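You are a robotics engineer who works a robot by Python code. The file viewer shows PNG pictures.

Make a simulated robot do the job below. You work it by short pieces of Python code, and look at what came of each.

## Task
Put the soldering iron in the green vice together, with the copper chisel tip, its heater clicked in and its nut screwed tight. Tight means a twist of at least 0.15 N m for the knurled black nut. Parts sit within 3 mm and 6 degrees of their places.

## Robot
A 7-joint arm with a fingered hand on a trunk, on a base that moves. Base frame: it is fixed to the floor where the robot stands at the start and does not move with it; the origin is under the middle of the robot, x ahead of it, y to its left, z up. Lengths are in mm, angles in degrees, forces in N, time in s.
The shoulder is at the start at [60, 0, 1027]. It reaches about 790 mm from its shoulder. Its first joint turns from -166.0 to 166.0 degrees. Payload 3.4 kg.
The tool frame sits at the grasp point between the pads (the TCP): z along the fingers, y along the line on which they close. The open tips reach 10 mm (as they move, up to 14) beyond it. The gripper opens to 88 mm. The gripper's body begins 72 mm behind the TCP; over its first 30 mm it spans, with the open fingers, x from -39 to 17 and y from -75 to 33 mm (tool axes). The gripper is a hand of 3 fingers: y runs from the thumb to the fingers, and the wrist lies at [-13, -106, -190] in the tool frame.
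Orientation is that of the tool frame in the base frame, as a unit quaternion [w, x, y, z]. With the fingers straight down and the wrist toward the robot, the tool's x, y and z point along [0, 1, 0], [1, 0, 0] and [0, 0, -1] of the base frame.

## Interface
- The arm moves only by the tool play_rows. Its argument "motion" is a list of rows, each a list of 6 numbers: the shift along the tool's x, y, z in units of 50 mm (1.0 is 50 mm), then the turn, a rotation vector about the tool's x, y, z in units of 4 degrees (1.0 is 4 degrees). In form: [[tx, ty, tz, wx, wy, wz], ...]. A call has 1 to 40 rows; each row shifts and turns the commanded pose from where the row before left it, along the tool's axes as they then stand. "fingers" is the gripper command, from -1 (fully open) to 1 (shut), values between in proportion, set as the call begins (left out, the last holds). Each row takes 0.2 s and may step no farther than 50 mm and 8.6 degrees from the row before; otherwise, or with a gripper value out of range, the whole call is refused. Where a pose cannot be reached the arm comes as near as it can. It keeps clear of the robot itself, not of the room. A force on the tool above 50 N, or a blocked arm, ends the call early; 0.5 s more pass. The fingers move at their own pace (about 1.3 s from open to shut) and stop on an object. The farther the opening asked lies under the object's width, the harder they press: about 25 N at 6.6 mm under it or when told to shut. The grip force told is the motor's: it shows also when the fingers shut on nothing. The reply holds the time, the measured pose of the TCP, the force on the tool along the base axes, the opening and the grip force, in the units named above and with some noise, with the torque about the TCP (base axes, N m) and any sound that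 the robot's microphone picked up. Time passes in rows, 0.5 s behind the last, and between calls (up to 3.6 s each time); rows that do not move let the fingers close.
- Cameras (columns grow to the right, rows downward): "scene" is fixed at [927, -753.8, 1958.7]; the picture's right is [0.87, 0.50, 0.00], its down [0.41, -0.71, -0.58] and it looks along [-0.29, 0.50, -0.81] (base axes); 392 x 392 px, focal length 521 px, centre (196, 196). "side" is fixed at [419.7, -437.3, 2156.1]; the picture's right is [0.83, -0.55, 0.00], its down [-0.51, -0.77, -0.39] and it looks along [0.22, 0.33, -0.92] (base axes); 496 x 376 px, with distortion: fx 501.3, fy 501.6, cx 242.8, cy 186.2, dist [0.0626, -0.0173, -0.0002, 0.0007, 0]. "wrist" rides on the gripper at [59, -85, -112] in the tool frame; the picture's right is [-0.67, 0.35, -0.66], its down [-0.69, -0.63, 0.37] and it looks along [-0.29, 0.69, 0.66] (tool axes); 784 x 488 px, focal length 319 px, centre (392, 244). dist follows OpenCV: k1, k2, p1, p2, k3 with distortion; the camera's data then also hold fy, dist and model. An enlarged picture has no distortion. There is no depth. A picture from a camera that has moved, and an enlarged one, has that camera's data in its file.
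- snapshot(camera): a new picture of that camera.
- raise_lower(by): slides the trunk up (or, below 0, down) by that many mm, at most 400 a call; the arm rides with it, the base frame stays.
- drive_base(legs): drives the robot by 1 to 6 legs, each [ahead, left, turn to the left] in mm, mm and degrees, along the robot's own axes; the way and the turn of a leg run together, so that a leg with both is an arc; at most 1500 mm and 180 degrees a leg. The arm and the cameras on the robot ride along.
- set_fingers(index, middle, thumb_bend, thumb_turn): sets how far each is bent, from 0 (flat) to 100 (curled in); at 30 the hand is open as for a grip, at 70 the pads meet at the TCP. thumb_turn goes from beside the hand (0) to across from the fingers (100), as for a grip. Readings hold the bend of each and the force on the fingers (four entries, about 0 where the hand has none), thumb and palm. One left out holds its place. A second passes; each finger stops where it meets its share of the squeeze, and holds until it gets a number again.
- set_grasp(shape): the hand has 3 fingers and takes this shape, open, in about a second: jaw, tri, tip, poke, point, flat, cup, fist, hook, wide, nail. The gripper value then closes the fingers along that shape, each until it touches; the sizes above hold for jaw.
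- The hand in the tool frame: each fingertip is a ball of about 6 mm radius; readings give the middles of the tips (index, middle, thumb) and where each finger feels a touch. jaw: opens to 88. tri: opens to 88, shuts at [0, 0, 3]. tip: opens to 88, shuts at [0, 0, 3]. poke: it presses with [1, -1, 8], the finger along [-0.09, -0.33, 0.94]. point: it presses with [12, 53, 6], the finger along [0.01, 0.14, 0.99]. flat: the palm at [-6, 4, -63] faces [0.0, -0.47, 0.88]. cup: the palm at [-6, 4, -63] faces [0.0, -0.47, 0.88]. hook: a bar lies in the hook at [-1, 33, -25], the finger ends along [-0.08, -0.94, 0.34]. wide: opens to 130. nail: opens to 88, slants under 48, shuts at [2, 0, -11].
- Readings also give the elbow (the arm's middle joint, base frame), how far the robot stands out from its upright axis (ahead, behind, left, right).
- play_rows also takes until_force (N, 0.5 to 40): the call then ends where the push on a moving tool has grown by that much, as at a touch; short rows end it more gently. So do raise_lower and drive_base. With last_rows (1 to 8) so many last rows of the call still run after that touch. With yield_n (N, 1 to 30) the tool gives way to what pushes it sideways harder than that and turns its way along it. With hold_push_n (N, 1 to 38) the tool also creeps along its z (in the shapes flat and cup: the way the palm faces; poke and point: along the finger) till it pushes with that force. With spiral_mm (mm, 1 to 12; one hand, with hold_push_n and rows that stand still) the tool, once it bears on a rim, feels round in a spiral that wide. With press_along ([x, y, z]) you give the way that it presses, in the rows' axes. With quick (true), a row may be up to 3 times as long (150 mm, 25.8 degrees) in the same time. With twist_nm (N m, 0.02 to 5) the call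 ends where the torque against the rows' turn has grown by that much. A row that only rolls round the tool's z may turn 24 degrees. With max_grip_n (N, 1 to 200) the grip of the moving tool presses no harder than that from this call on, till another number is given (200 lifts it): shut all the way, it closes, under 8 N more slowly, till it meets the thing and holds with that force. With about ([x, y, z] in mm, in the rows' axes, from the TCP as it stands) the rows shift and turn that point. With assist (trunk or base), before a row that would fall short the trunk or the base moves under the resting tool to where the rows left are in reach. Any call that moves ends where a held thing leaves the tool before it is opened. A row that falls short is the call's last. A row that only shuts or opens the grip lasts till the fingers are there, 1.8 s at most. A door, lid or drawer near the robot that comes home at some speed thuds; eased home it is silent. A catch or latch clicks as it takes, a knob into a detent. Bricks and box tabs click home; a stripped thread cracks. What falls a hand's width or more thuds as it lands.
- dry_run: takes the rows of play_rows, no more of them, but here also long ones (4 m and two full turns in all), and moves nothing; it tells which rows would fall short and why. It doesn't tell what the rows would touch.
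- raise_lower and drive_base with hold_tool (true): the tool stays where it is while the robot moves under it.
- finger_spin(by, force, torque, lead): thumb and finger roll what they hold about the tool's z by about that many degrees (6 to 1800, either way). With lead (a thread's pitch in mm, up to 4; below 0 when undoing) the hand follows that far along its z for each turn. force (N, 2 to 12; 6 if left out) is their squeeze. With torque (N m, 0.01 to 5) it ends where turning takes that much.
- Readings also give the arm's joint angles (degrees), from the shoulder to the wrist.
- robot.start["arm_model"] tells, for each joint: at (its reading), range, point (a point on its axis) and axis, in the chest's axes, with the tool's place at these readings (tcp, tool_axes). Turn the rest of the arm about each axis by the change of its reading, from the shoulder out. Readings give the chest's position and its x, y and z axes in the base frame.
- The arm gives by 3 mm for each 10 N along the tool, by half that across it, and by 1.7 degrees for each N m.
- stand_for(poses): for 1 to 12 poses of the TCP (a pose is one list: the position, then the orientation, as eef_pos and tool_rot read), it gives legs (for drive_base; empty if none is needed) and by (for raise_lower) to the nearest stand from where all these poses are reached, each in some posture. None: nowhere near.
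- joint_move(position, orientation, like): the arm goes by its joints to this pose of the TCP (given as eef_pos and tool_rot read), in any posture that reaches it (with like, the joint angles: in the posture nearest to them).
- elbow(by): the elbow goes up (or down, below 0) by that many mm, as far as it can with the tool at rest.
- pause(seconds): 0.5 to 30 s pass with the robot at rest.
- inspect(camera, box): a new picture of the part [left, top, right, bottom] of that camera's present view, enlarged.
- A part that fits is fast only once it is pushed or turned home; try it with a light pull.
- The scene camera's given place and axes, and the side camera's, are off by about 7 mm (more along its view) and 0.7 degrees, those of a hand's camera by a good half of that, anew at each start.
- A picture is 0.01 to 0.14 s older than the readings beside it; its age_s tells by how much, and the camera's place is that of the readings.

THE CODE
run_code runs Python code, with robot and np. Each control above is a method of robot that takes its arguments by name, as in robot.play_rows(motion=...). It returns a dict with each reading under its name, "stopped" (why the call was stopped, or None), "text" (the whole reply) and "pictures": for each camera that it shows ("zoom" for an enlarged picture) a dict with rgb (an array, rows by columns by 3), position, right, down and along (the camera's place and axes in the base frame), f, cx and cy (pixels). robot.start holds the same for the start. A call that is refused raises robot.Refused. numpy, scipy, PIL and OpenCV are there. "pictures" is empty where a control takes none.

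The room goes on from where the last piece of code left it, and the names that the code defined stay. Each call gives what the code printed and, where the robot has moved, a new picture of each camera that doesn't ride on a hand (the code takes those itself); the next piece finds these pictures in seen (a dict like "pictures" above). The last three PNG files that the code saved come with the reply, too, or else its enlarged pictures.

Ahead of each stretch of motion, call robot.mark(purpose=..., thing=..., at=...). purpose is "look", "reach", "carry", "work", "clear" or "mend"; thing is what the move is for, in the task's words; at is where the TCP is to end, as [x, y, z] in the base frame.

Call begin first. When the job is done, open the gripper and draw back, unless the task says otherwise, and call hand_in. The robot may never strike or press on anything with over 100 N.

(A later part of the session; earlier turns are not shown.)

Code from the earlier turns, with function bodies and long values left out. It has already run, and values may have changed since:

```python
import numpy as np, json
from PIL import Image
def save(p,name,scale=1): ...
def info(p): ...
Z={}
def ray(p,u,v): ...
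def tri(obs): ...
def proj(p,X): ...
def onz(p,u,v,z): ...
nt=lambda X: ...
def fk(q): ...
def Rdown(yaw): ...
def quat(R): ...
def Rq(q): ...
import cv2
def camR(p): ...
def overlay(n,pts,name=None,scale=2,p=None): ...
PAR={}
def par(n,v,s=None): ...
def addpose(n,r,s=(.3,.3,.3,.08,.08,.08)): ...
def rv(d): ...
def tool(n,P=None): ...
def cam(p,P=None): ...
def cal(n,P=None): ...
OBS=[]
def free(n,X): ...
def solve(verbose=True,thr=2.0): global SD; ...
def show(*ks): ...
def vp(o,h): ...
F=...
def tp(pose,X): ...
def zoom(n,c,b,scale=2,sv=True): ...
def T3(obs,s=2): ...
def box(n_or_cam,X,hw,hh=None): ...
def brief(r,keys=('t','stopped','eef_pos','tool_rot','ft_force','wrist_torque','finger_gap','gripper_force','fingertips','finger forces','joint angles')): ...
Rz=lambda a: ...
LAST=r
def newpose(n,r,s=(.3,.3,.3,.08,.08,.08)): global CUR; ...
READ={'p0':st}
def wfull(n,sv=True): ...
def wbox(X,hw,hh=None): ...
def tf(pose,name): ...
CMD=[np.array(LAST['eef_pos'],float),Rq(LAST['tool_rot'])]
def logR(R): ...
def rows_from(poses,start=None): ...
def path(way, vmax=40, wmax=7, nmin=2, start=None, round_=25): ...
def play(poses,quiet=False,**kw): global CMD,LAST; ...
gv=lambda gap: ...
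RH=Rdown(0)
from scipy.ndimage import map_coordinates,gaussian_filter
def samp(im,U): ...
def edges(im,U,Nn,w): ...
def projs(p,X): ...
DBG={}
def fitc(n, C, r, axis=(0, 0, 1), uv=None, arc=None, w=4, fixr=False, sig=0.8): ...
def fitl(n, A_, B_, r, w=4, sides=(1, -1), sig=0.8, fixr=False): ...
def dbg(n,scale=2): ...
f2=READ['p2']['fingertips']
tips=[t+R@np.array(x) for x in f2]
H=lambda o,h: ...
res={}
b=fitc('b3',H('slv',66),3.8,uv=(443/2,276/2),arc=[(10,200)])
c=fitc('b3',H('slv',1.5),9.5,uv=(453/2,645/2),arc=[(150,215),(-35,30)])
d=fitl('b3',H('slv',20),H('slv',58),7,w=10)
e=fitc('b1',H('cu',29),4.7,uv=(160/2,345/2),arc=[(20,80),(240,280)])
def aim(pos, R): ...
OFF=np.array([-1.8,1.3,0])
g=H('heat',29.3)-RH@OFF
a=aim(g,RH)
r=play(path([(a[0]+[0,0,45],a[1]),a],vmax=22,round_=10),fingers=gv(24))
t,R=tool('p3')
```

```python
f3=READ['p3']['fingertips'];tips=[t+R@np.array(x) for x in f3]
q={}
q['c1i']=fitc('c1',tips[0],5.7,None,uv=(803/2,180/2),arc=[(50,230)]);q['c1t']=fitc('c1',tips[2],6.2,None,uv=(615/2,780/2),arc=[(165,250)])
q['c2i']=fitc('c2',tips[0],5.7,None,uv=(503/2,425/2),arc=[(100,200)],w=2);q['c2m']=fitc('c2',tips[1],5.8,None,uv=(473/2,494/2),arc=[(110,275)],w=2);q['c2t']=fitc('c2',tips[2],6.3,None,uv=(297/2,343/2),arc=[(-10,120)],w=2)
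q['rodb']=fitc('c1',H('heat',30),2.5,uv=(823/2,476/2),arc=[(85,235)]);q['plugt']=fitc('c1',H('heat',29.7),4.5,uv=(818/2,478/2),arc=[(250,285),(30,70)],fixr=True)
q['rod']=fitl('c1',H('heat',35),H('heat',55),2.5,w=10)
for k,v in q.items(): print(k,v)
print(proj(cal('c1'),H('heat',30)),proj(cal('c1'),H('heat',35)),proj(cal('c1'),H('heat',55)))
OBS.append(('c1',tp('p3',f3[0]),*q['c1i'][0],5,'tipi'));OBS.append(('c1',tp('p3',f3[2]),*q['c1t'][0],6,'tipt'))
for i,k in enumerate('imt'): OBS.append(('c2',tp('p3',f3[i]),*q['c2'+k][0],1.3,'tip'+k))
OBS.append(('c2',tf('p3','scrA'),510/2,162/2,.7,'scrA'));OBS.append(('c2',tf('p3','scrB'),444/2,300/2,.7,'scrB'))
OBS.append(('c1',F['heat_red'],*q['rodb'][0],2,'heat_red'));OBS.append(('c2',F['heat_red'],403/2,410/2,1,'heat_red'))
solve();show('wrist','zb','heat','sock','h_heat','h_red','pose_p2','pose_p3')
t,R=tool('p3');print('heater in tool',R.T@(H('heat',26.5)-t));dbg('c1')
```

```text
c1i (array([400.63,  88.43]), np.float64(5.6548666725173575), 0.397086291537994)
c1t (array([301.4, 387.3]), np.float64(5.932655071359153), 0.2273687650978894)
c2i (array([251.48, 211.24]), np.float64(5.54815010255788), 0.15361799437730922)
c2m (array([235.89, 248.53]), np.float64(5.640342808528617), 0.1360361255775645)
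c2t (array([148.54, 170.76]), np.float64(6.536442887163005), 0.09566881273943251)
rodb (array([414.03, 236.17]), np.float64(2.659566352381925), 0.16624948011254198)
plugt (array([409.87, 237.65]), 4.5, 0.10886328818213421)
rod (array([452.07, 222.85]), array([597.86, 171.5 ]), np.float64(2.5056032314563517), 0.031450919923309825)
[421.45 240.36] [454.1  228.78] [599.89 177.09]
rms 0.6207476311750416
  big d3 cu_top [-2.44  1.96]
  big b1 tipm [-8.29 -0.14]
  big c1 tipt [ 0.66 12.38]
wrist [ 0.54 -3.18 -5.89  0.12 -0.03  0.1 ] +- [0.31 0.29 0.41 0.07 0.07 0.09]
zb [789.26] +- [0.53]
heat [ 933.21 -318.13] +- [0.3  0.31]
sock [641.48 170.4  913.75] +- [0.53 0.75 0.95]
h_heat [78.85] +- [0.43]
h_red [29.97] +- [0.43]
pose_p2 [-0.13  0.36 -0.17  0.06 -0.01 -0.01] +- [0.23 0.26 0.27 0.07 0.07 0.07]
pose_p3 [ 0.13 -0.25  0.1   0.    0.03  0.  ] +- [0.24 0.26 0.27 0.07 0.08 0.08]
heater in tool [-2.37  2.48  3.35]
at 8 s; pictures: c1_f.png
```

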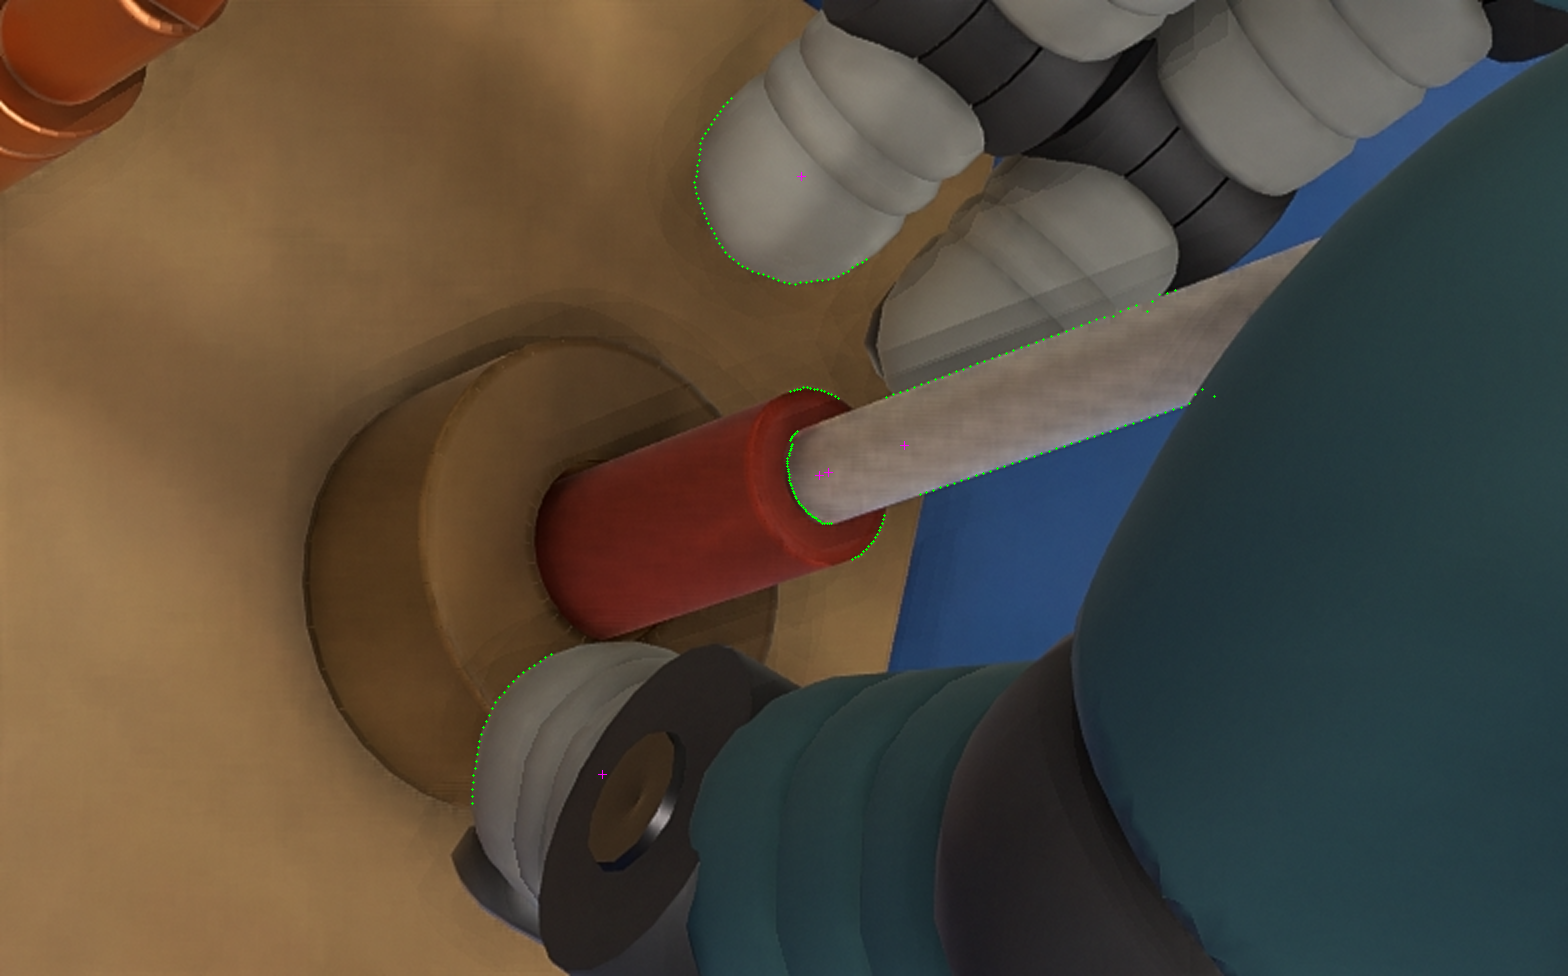

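```python
def short(r):
    ks=('t','eef_pos','ft_force','wrist_torque','finger_gap','gripper_force','fingertips','finger forces','bend')
    print('; '.join(f'{k}={r.get(k)}' for k in ks),'| stopped:',r['stopped'])
    known=('t:','eef_pos','tool_rot','ft_force','wrist_torque','finger_gap','gripper_force','shape','bend','finger forces','fingertips:','joint angles','elbow','joints allow','trunk','robot x','stands out','chest')
    for l in r['text'].split('\n'):
        if not l.startswith(known): print('   >',l)
def shift(d,frame='world'):
    d=np.array(d,float);return (CMD[0]+(CMD[1]@d if frame=='tool' else d),CMD[1])
a=shift([-.5,1.1,.4],'tool')
r=play([a]*6,quiet=True,fingers=1,max_grip_n=7);short(r)
newpose('p4',r);wfull('wf_p4',False);t,R=tool('p4')
zoom('e1','wrist',wbox(t,80));zoom('e2','scene',box('scene',t,30))
```

```text
err to aim [ 1.47  0.17 -0.21] [0.08 0.24 0.08]
t=9.5; eef_pos=[933.5, -317.0, 818.6]; ft_force=[0.1, 0.4, 0.9]; wrist_torque=[-0.01, -0.02, 0.02]; finger_gap=0.0; gripper_force=5.0; fingertips=[[4.8, 1.6, 2.2], [-10.2, 6.8, 4.0], [-0.6, -6.9, 2.7]]; finger forces=[2.6, 3.7, 0.0, 0.1, 4.0, 0.0]; bend=[71.0, 69.0, 69.0, 100.0] | stopped: None
   > mean force: [0.0, 0.2, 0.18]
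   > touch: [[1.7, 1.0, 3.0], [-6.9, 4.0, 3.3], [-2.5, -3.0, 3.7]]
at 10 s; pictures: scene, side, e1.png, e2.png
```

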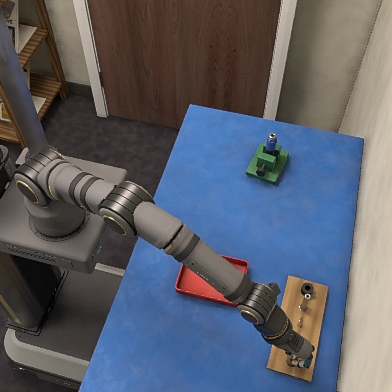

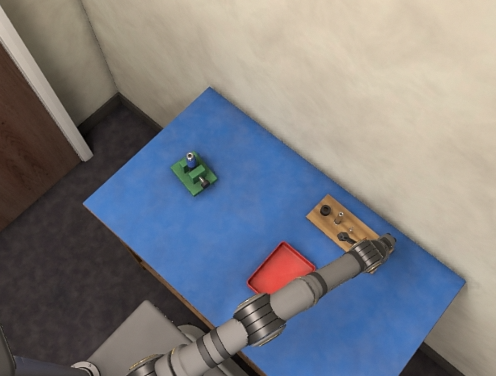

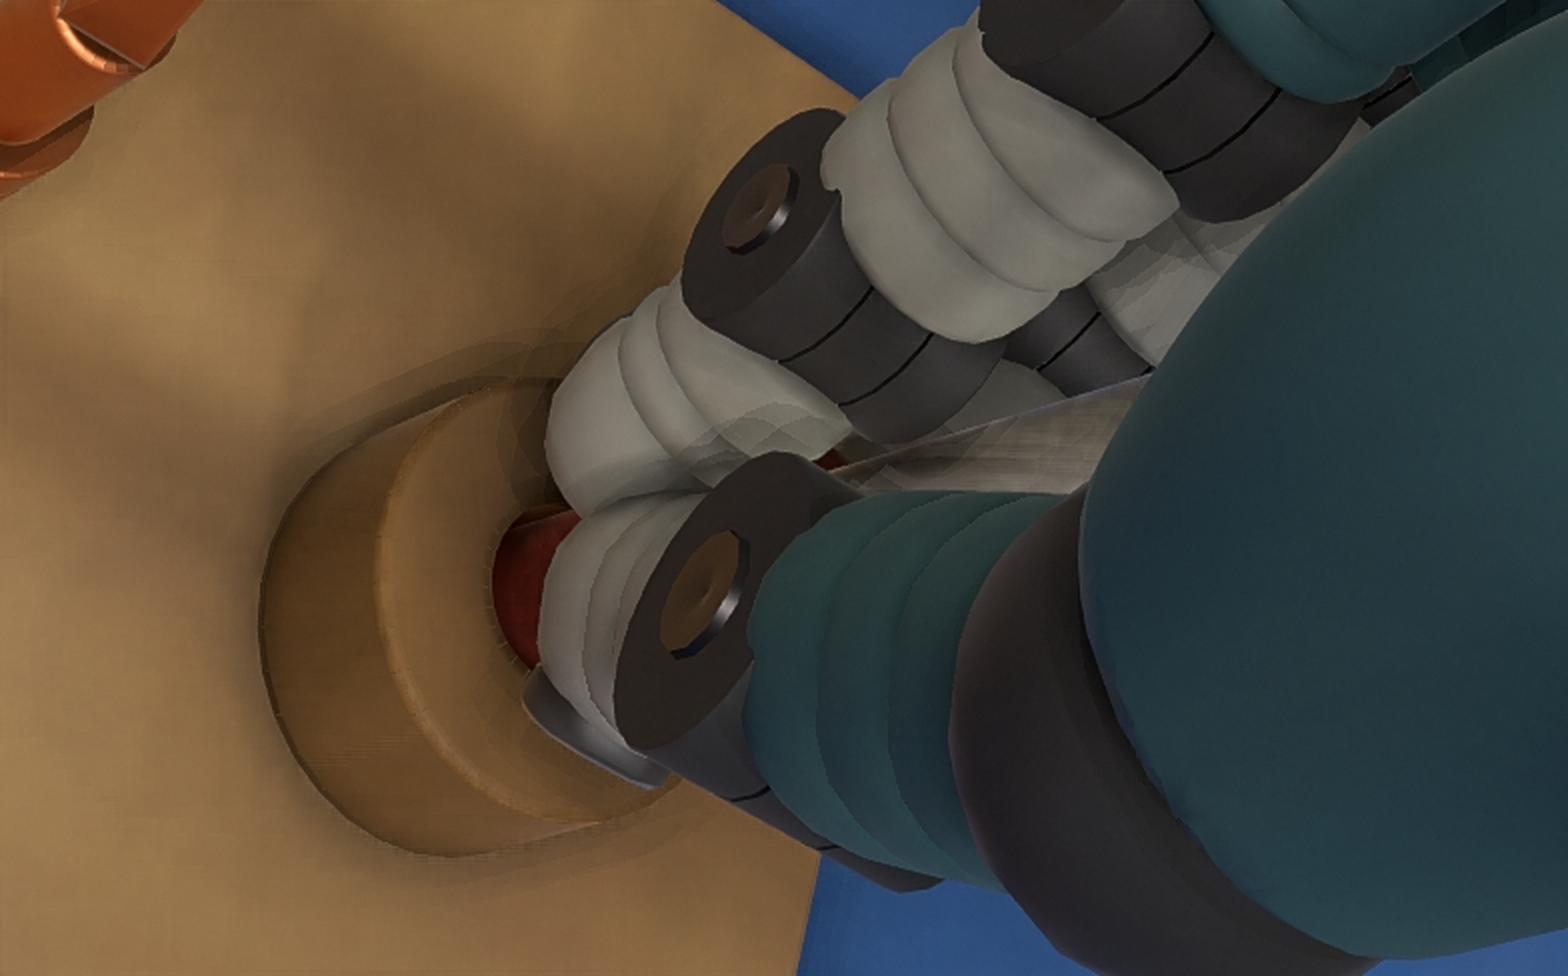

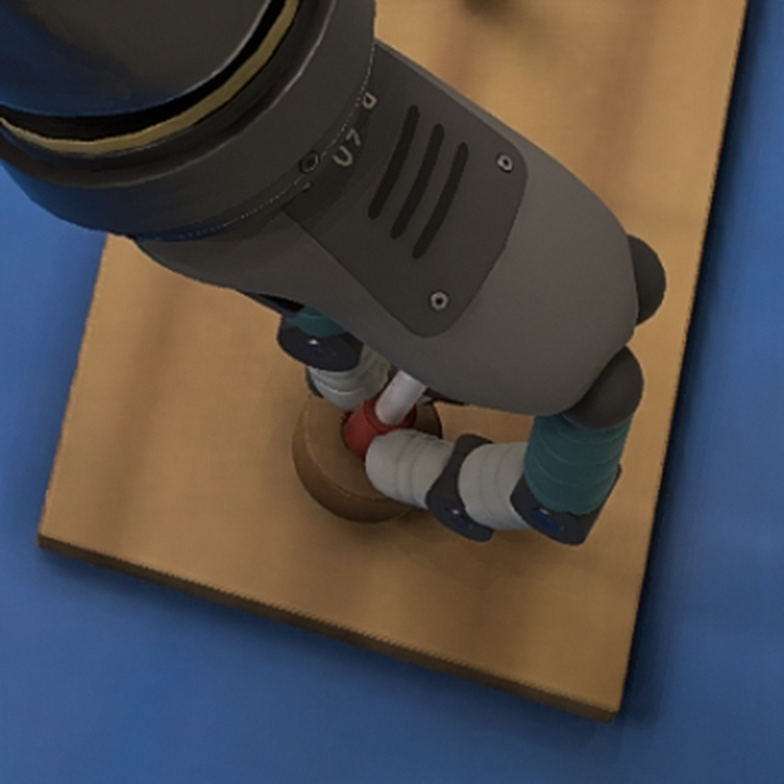

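```python
r=play([tuple(CMD)]*3,quiet=True,fingers=1,max_grip_n=16);short(r)
newpose('p5',r);wfull('wf_p5',False);t,R=tool('p5')
zoom('e3','wrist',wbox(t,80));zoom('e4','scene',box('scene',t,30))
for n in('e2','e4'): print([proj(cal(n),F[k](PAR))*2 for k in('board_c2','board_c3','heat_red')])
```

```text
err to aim [ 1.37  0.17 -0.01] [0.08 0.24 0.08]
t=10.8; eef_pos=[933.4, -317.0, 818.8]; ft_force=[-0.7, -0.1, -0.9]; wrist_torque=[0.03, 0.03, 0.01]; finger_gap=0.0; gripper_force=11.6; fingertips=[[4.5, -2.8, 0.7], [-9.6, 6.4, 3.0], [-0.2, -5.0, 2.5]]; finger forces=[0.0, 6.1, 0.0, 0.1, 11.3, 0.0]; bend=[72.0, 69.0, 70.0, 100.0] | stopped: None
   > mean force: [-0.58, 0.19, -0.05]
   > touch: [-, [-6.9, 4.9, 4.5], [0.9, -1.7, 1.4]]
[array([618.07, 708.79]), array([ 41.99, 531.52]), array([389.79, 396.73])]
[array([618.07, 708.79]), array([ 41.99, 531.52]), array([389.79, 396.73])]
at 11 s; pictures: scene, side, e3.png, e4.png
```

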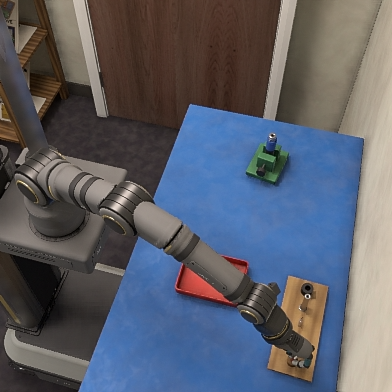

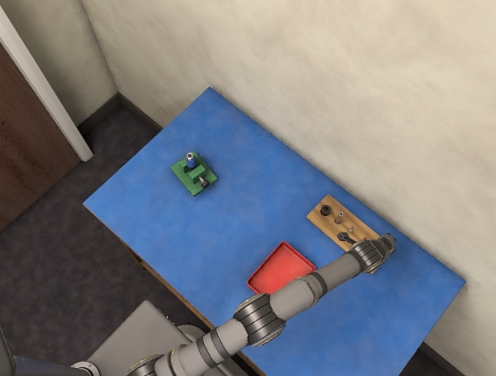

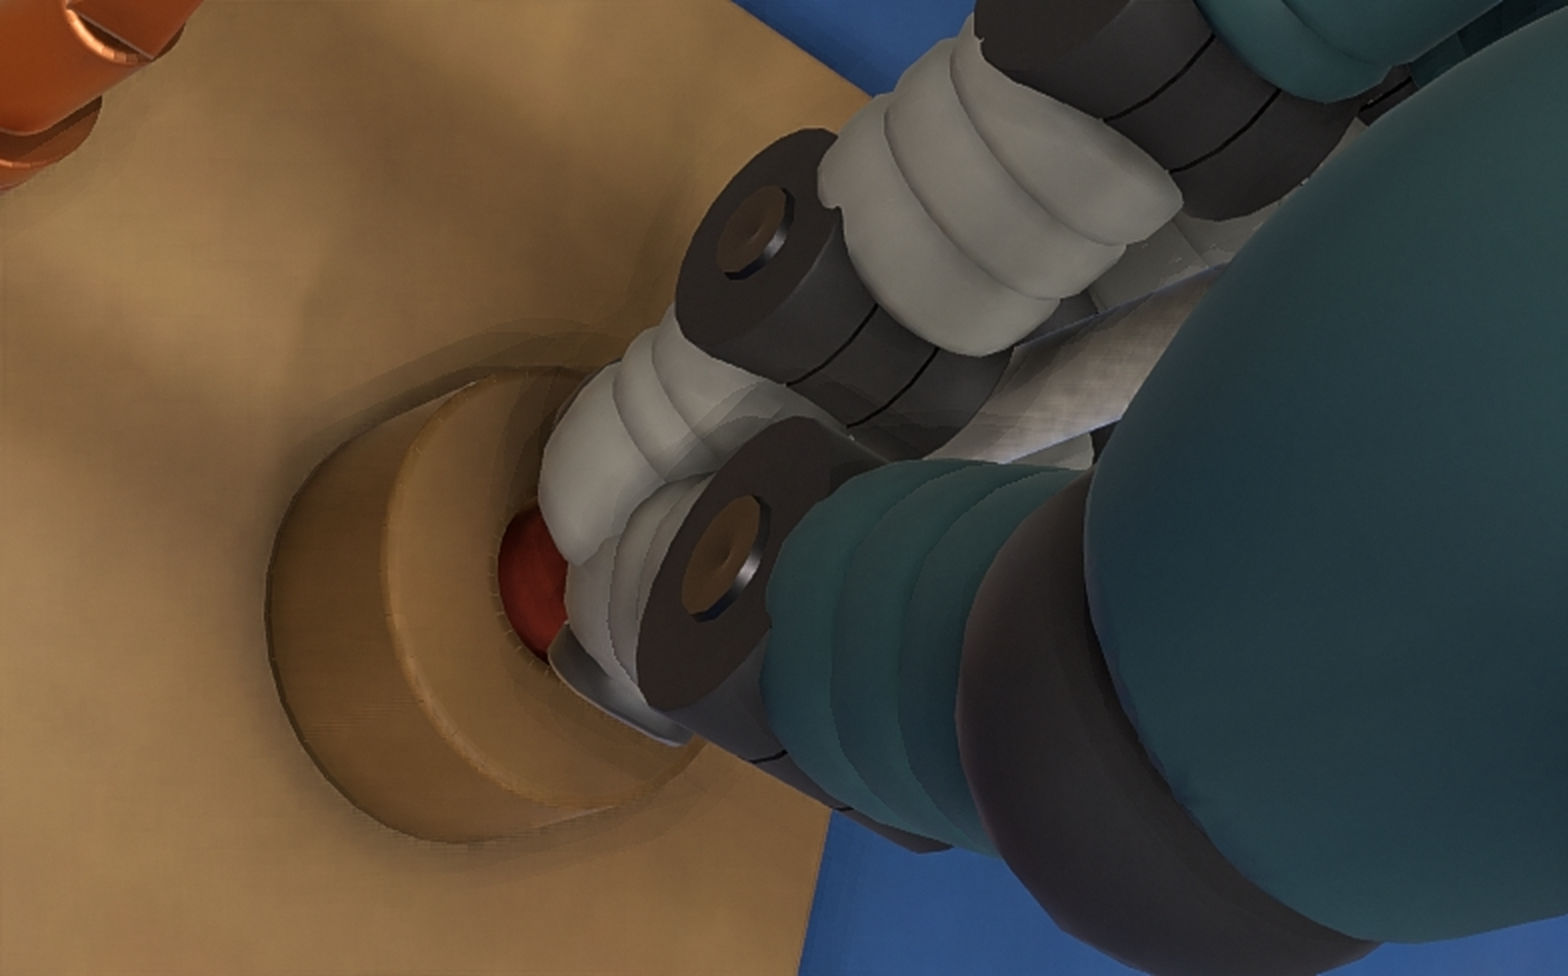

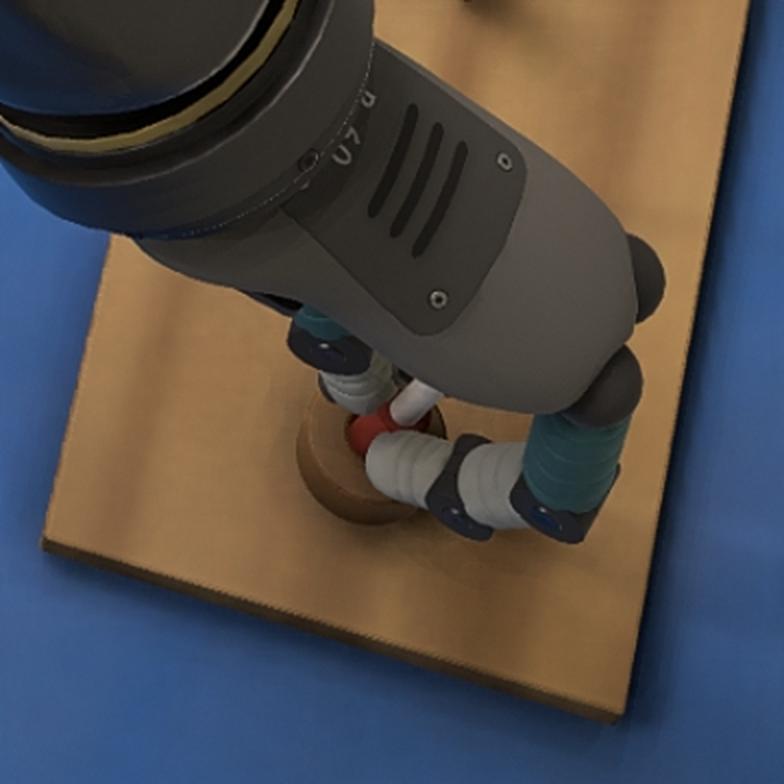

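```python
def plane(n,a,b,s=2):
    p=cal(n);o,d1=ray(p,a[0]/s,a[1]/s);_,d2=ray(p,b[0]/s,b[1]/s);nn=np.cross(d1,d2);return o,nn/np.linalg.norm(nn)
def axis2(P1,P2,z):
    d=np.cross(P1[1],P2[1]);d/=np.linalg.norm(d);d*=np.sign(d[2])
    X=np.linalg.solve(np.array([P1[1],P2[1],[0,0,1]]),[P1[1]@P1[0],P2[1]@P2[0],z]);return X,d
a=plane('e3',(1015,348),(1228,266));b=plane('e3',(965,460),(1122,415));m=(a[0],(a[1]+b[1])/np.linalg.norm(a[1]+b[1]))
X,d=axis2(m,plane('e4',(403,410),(428,386)),816);print(X,d,np.degrees(np.arccos(d[2])),'tool',R.T@(X-t),R.T@d)
zoom('e5','scene',box('scene',t+[0,0,-3],14));zoom('e6','wrist',wbox(t+[0,0,15],130))
print(LAST['text'])
```

```text
[ 936.02 -318.08  816.  ] [ 0.09 -0.09  0.99] 7.567877357847274 tool [-1.07  2.62  2.8 ] [-0.1   0.09 -0.99]
t: 10.8
eef_pos: [933.4, -317.0, 818.8]
tool_rot: [0.001, 0.707, 0.707, -0.001]
ft_force: [-0.7, -0.1, -0.9]
mean force: [-0.58, 0.19, -0.05]
wrist_torque: [0.03, 0.03, 0.01]
finger_gap: 0.0
gripper_force: 11.6
shape: jaw
bend: [72.0, 69.0, 70.0, 100.0]
finger forces: [0.0, 6.1, 0.0, 0.1, 11.3, 0.0]
fingertips: [[4.5, -2.8, 0.7], [-9.6, 6.4, 3.0], [-0.2, -5.0, 2.5]]
touch: [-, [-6.9, 4.9, 4.5], [0.9, -1.7, 1.4]]
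joint angles: [19.8, 64.3, 5.5, 50.9, -5.0, 28.0, -1.0]
elbow: [529.7, -326.5, 1109.8]
joints allow a turn about the tool's z of: [50.0, -30.0]
trunk travel left (down, up): [-500.0, 90.0]
robot x, y, heading: [223.2, -317.0, 14.6]
stands out: [724.0, 268.0, 272.0, 272.0]
chest position: [223.8, -317.4, 1027.0]
chest axes: [[0.9684, 0.2496, -0.0001], [-0.2496, 0.9684, -0.0002], [0.0, 0.0002, 1.0]]
at 11 s; pictures: e5.png, e6.png
```

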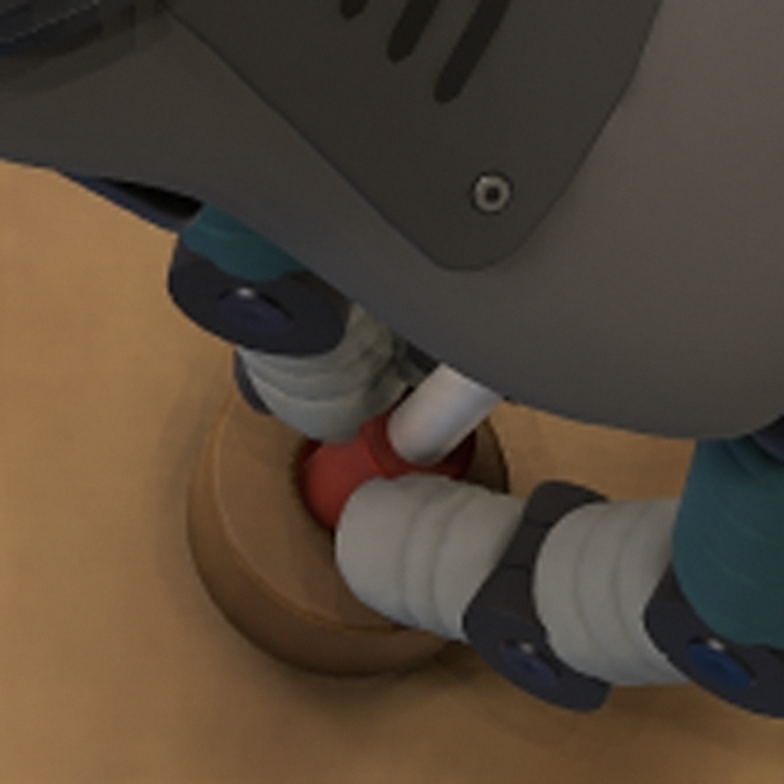

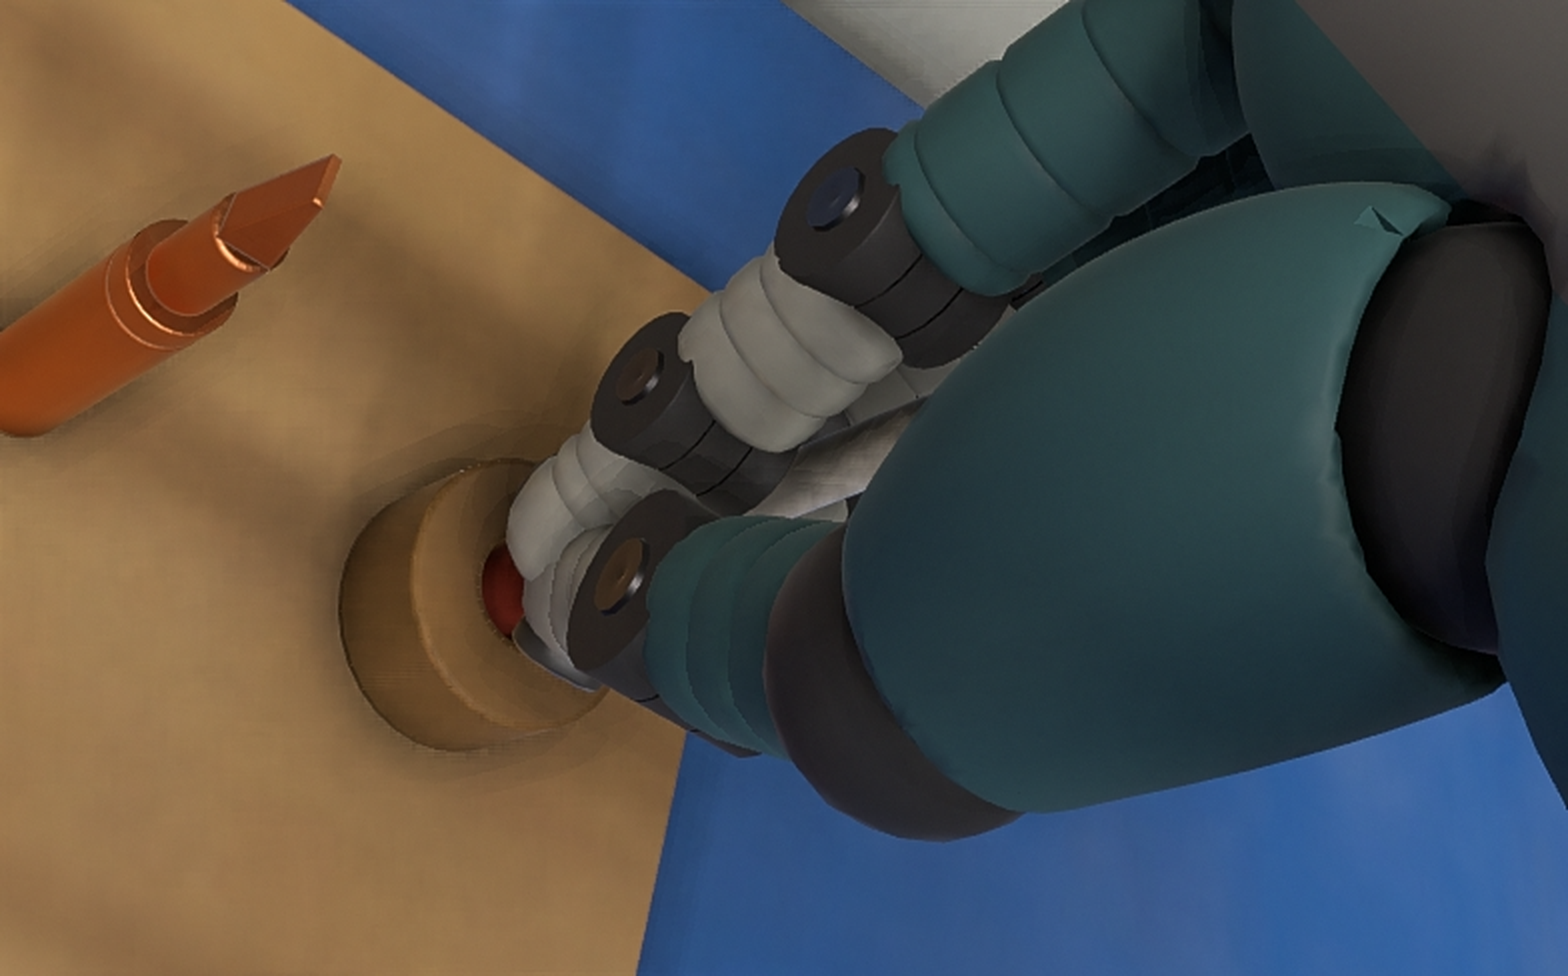

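```python
robot.mark(purpose='mend',thing='heater',at=[933,-317,890])
up=shift([0,0,70])
r=play([tuple(CMD)]*3+path([up],vmax=25),quiet=True,fingers=gv(36));short(r)
r=robot.set_grasp(shape='tip');LAST=r;print(r['text'])
newpose('p6',r);wfull('wf_p6');t,R=tool('p6')
zoom('f1','wrist',wbox(H('heat',50),110));zoom('f2','scene',box('scene',t-[0,0,10],40))
```

```text
err to aim [0.17 1.37 0.69] [0.08 0.24 0.08]
t=13.6; eef_pos=[932.2, -315.8, 889.5]; ft_force=[0.3, -0.7, -0.2]; wrist_torque=[0.04, 0.02, 0.03]; finger_gap=34.6; gripper_force=0.1; fingertips=[[4.3, 23.3, 4.7], [-9.0, 23.4, 2.6], [0.0, -24.5, 3.8]]; finger forces=[0.0, 0.1, 0.1, 0.0, 0.0, 0.0]; bend=[54.0, 54.0, 55.0, 100.0] | stopped: None
t: 14.5
eef_pos: [932.4, -315.9, 889.1]
tool_rot: [0.001, 0.707, 0.707, -0.001]
ft_force: [-0.2, -0.3, 1.4]
wrist_torque: [0.02, 0.01, 0.04]
finger_gap: 77.8
gripper_force: 0.1
shape: tip
bend: [31.0, 90.0, 35.0, 98.0]
finger forces: [0.1, 0.0, 0.1, 0.0, 0.0, 0.1]
fingertips: [[0.1, 48.9, 2.4], [-7.1, -3.6, -35.9], [-0.2, -49.5, 1.2]]
joint angles: [19.8, 57.4, 5.7, 49.8, -4.6, 36.0, -1.1]
elbow: [520.0, -319.7, 1137.0]
trunk travel left (down, up): [-500.0, 90.0]
robot x, y, heading: [223.2, -317.0, 14.6]
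stands out: [742.0, 268.0, 272.0, 272.0]
chest position: [223.9, -317.4, 1027.0]
chest axes: [[0.9683, 0.2496, -0.0002], [-0.2496, 0.9683, -0.0002], [0.0001, 0.0002, 1.0]]
at 15 s; pictures: scene, side, wf_p6.png, f1.png, f2.png
```

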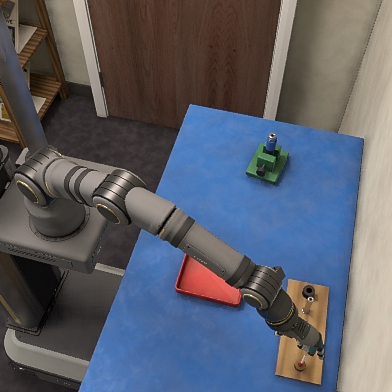

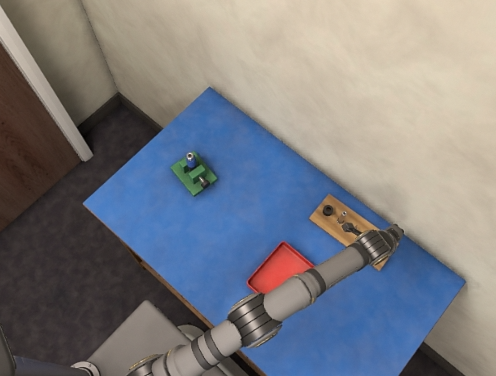

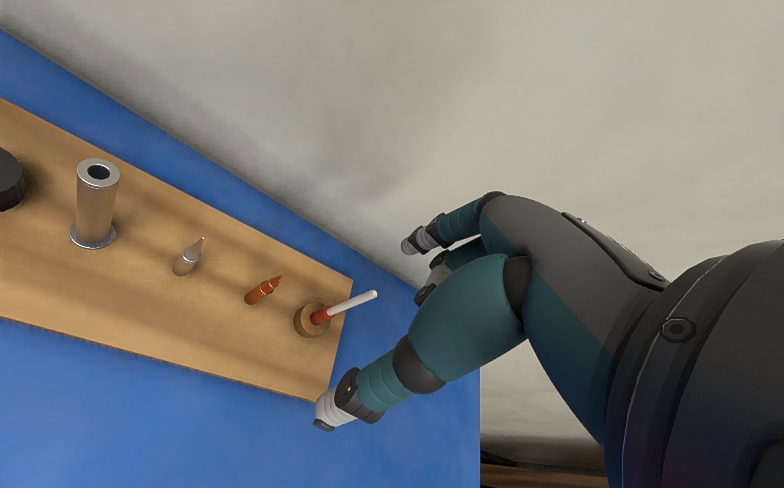

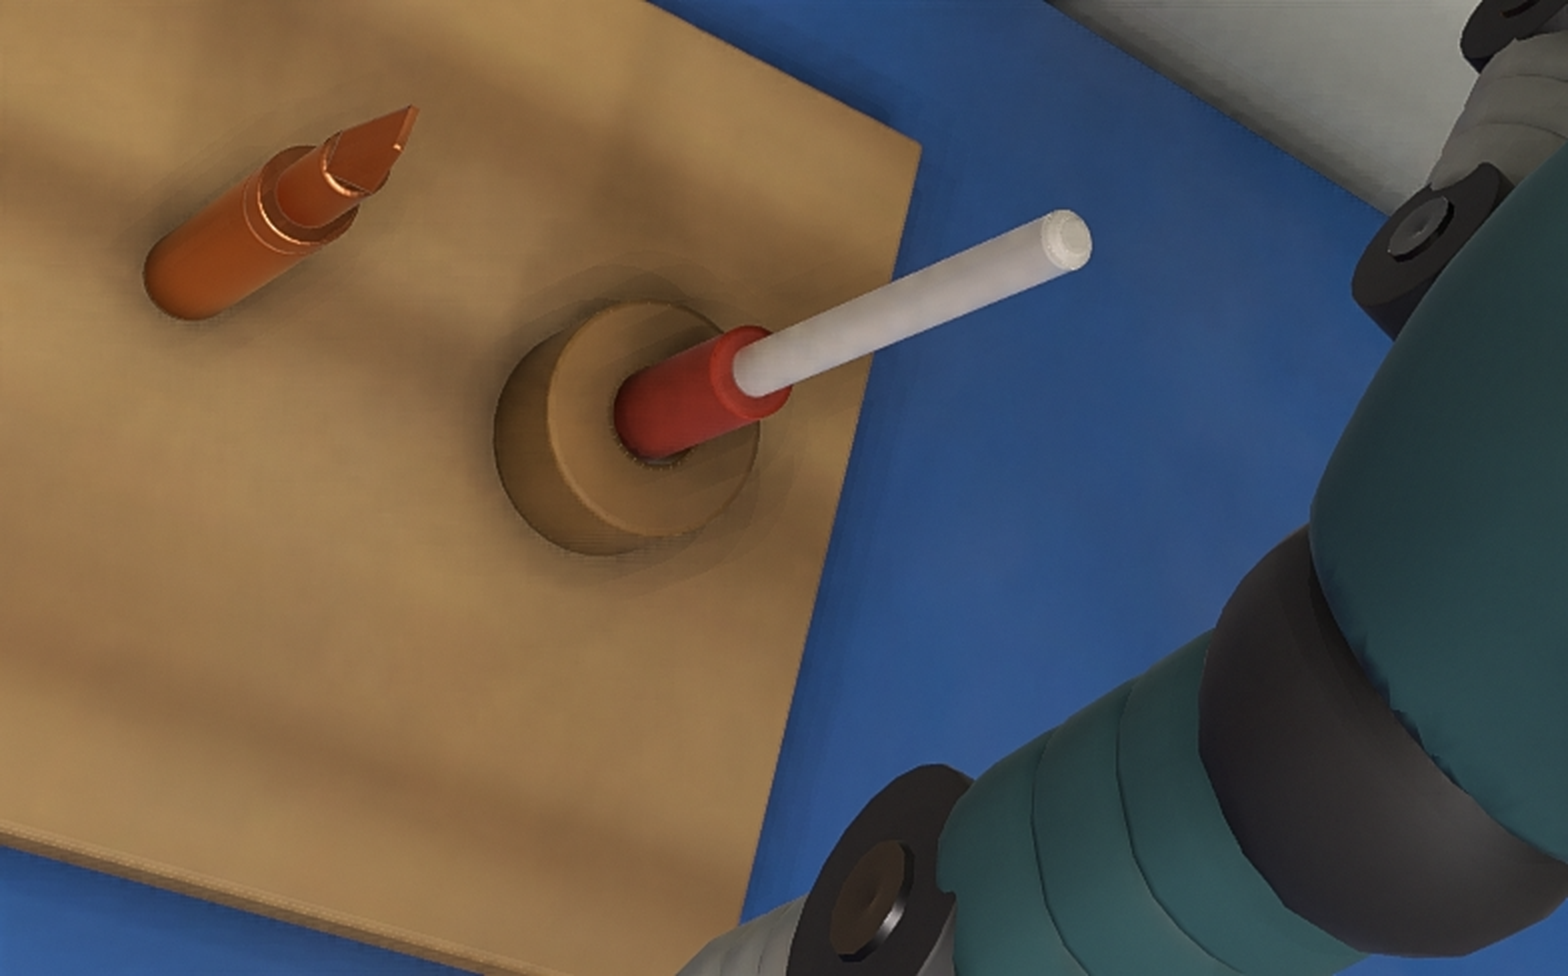

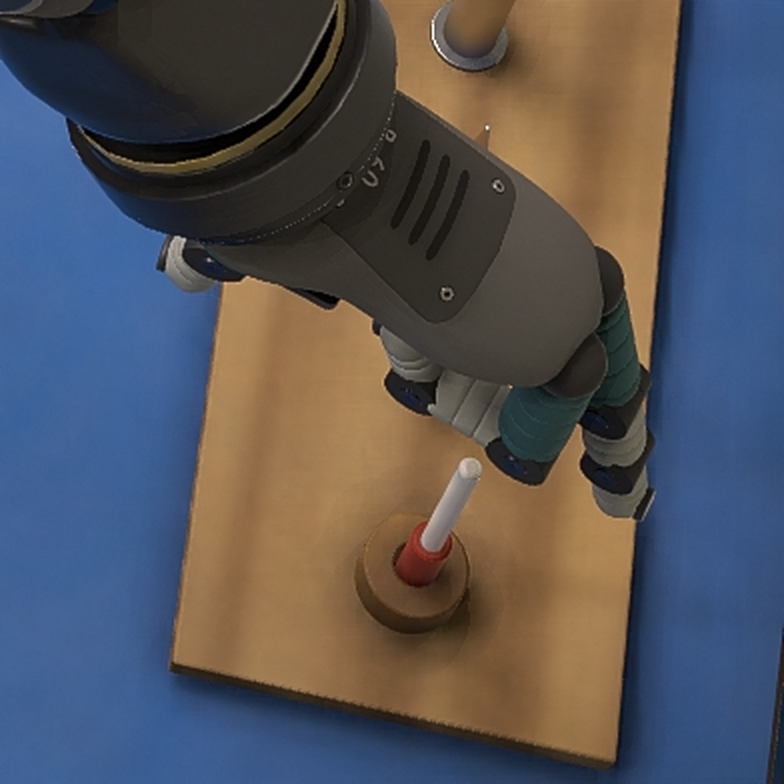

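```python
zoom('f3','wrist',wbox(H('slv',30)+[10,5,0],125),sv=True)
zoom('f4','scene',box('scene',H('slv',20)+[5,20,0],26),sv=True)
zoom('f5','side',box('side',H('slv',20)+[5,20,0],26,20),sv=True)
print(onz(cal('f1'),921/2,147/2,PAR['zb'][0])[:2]-PAR['c2'],onz(cal('f2'),614/2,760/2,PAR['zb'][0])[:2]-PAR['c2'],onz(cal('f2'),171/2,662/2,PAR['zb'][0])[:2]-PAR['c3'])
```

```text
[17.88  5.27] [20.53  3.61] [22.34 -4.63]
at 15 s; pictures: f3.png, f4.png, f5.png
```

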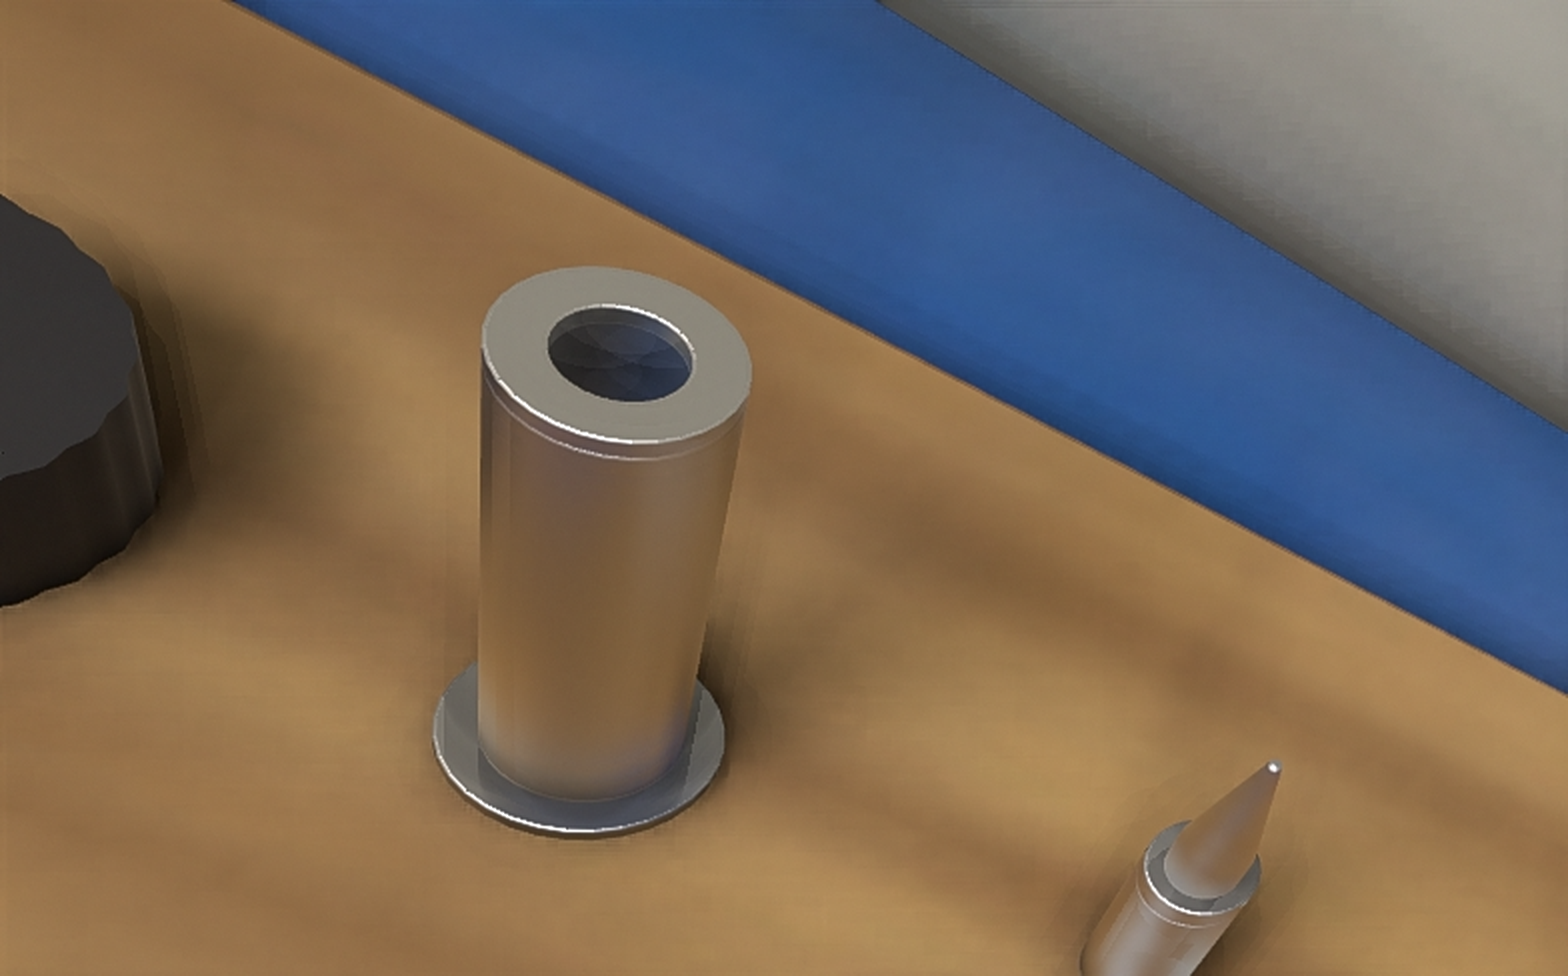

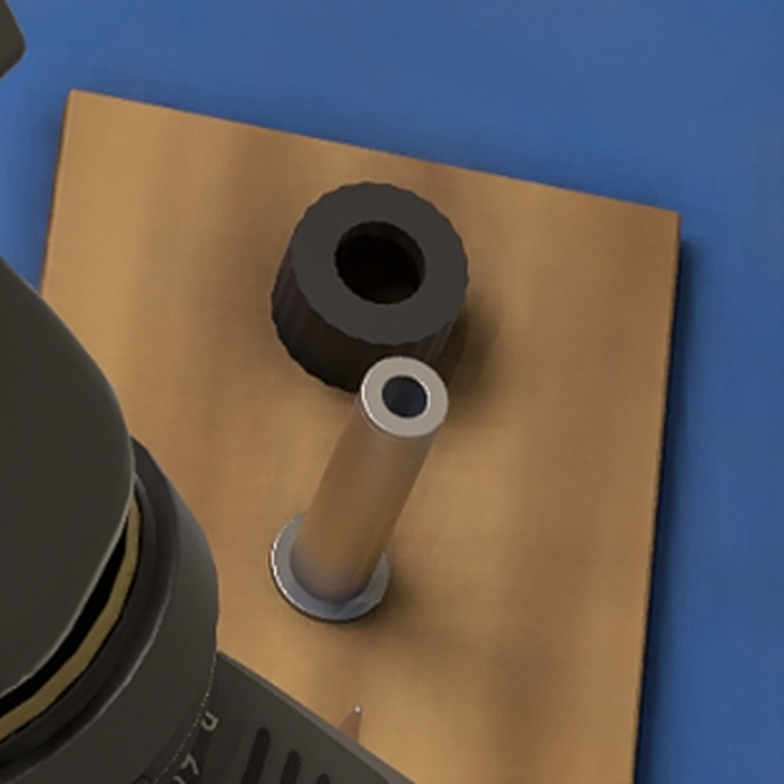

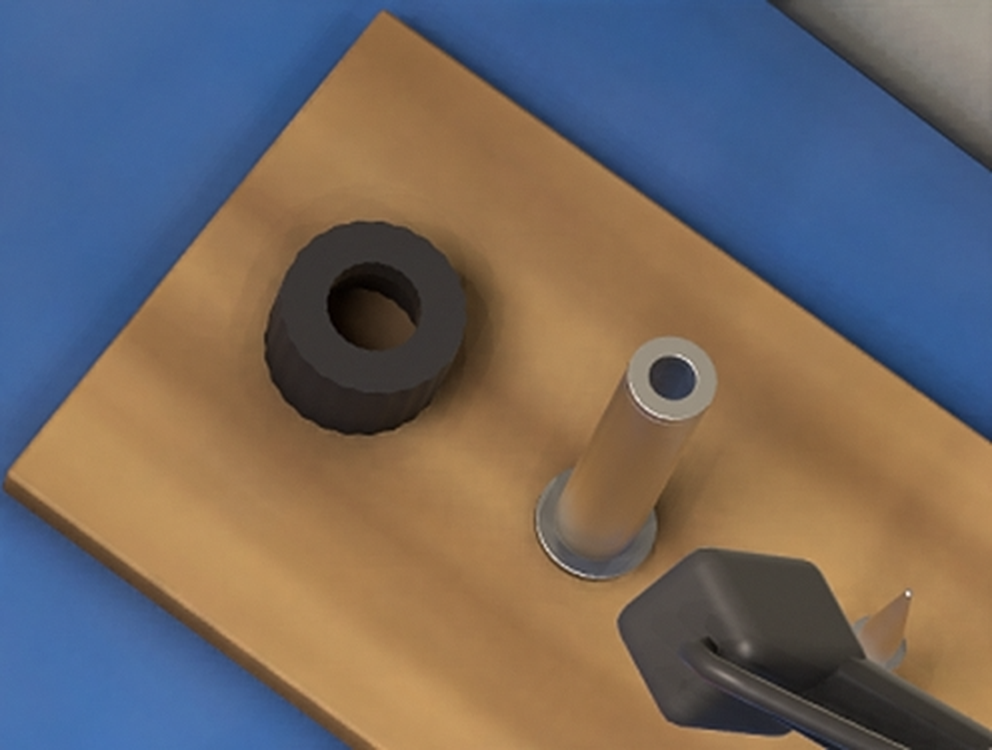

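```python
zb=PAR['zb'][0]
par('nut2',onz(cal('f4'),380/2,263/2,zb+19.4)[:2]);par('slv2',onz(cal('f4'),404/2,397/2,zb+65.5)[:2]);par('steel2',onz(cal('f4'),358/2,710/2,zb+48.5)[:2]);par('cu2',onz(cal('f1'),310/2,195/2,zb+27.6)[:2]);par('heat2',onz(cal('f1'),762/2,372/2,zb+30)[:2]);par('tilt2',[0,0],[.05,.05])
def hv(h): return lambda P:np.r_[P['heat2']+P['tilt2']*((P[h][0] if isinstance(h,str) else h)-26),P['zb'][0]+(P[h][0] if isinstance(h,str) else h)]
def addc(n,fn,r,uv,arc=None,s=1,w=4,fixr=False,lab='',axis=(0,0,1)):
    c,rr,e=fitc(n,fn(PAR),r,axis=axis,uv=None if uv is None else (uv[0]/2,uv[1]/2),arc=arc,w=w,fixr=fixr);print(n,lab,c*2,round(rr,2),round(e,2));OBS.append((n,fn,c[0],c[1],s,lab));return c
addc('f3',vp('slv2','h_slv'),6.5,(617,355),[(170,10)],lab='slvtop');addc('f3',vp('slv2',1.5),9.25,(579,735),[(150,215),(-35,30)],1.5,lab='slvbot')
addc('f4',vp('slv2','h_slv'),3.5,(404,397),None,.6,2,lab='slvtop');addc('f5',vp('slv2','h_slv'),3.5,(673,378),None,.6,2,lab='slvtop')
addc('f4',vp('nut2','h_nut'),14.3,(378,263),[(190,350)],.8,3,lab='nut');addc('f5',vp('nut2','h_nut'),14.3,(372,307),[(200,10)],.8,3,lab='nut')
print(fitc('f5',H('nut2',19.4),7,uv=(374/2,306/2),w=3))
for n,u,v,s in [('f3',1273,767,1.5),('f4',358,710,.8),('f5',908,593,.8),('f2',487,128,.8)]: OBS.append((n,vp('steel2','h_steel'),u/2,v/2,s,'steel2'))
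addc('f1',vp('cu2','h_cush'),4.5,(310,196),[(20,80),(240,280)],1.5,fixr=True,lab='cush');addc('f1',vp('cu2',0.2),4.5,(192,272),[(70,220)],1.5,fixr=True,lab='cubot');OBS.append(('f1',vp('cu2','h_cu'),407/2,127/2,2,'cutop'))
addc('f1',hv('h_red'),2.5,(762,368),[(85,235)],1.5,fixr=True,lab='rodb');OBS.append(('f1',hv('h_heat'),1068/2,240/2,1.5,'htop'))
OBS.append(('f2',hv('h_heat'),470/2,469/2,.7,'htop'));OBS.append(('f2',hv('h_red'),432/2,540/2,.8,'hred'))
OBS.append(('f2',tf('p6','scrA'),498/2,186/2,.7,'scrA'));OBS.append(('f2',tf('p6','scrB'),446/2,294/2,.7,'scrB'))
solve();show('wrist','zb','nut2','slv2','steel2','cu2','heat2','tilt2','sock','h_nut','h_slv','h_cu','h_cush','h_heat','h_red','pose_p6');dbg('f1');dbg('f4');dbg('f5')
```

```text
f3 slvtop [621.06 354.04] 6.44 0.1
f3 slvbot [583.79 732.35] 9.15 0.12
f4 slvtop [404.59 397.18] 3.41 0.1
f5 slvtop [672.64 377.81] 3.41 0.11
f4 nut [380.04 264.36] 14.17 0.19
f5 nut [374.51 306.5 ] 14.03 0.22
(array([187.29, 153.07]), np.float64(7.152443720274204), 0.11307080326179743)
f1 cush [307.32 195.75] 4.5 0.15
f1 cubot [193.17 274.15] 4.5 0.17
f1 rodb [755.89 370.64] 2.5 0.15
rms 0.6061536643420841
  big d2 slv_bot [ 0.29 -2.09]
  big d3 cu_top [-2.48  2.04]
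  big b1 tipm [-8.32  0.34]
  big c1 tipt [ 0.36 13.44]
wrist [ 0.65 -3.35 -5.81  0.08 -0.06  0.1 ] +- [0.3  0.28 0.37 0.06 0.06 0.08]
zb [788.75] +- [0.54]
nut2 [ 899.67 -146.56] +- [0.36 0.43]
slv2 [ 912.64 -189.57] +- [0.3  0.34]
steel2 [ 925.82 -232.67] +- [0.3  0.33]
cu2 [ 938.78 -275.69] +- [0.38 0.34]
heat2 [ 952.84 -318.48] +- [0.38 0.38]
tilt2 [-0. -0.] +- [0.01 0.01]
sock [641.13 170.44 913.26] +- [0.51 0.73 0.94]
h_nut [19.2] +- [0.47]
h_slv [65.44] +- [0.31]
h_cu [48.36] +- [0.42]
h_cush [27.62] +- [0.59]
h_heat [78.64] +- [0.41]
h_red [30.1] +- [0.41]
pose_p6 [ 0.35 -0.26  1.3   0.04 -0.09 -0.11] +- [0.23 0.23 0.44 0.07 0.08 0.09]
at 15 s; pictures: f1_f.png, f4_f.png, f5_f.png
```

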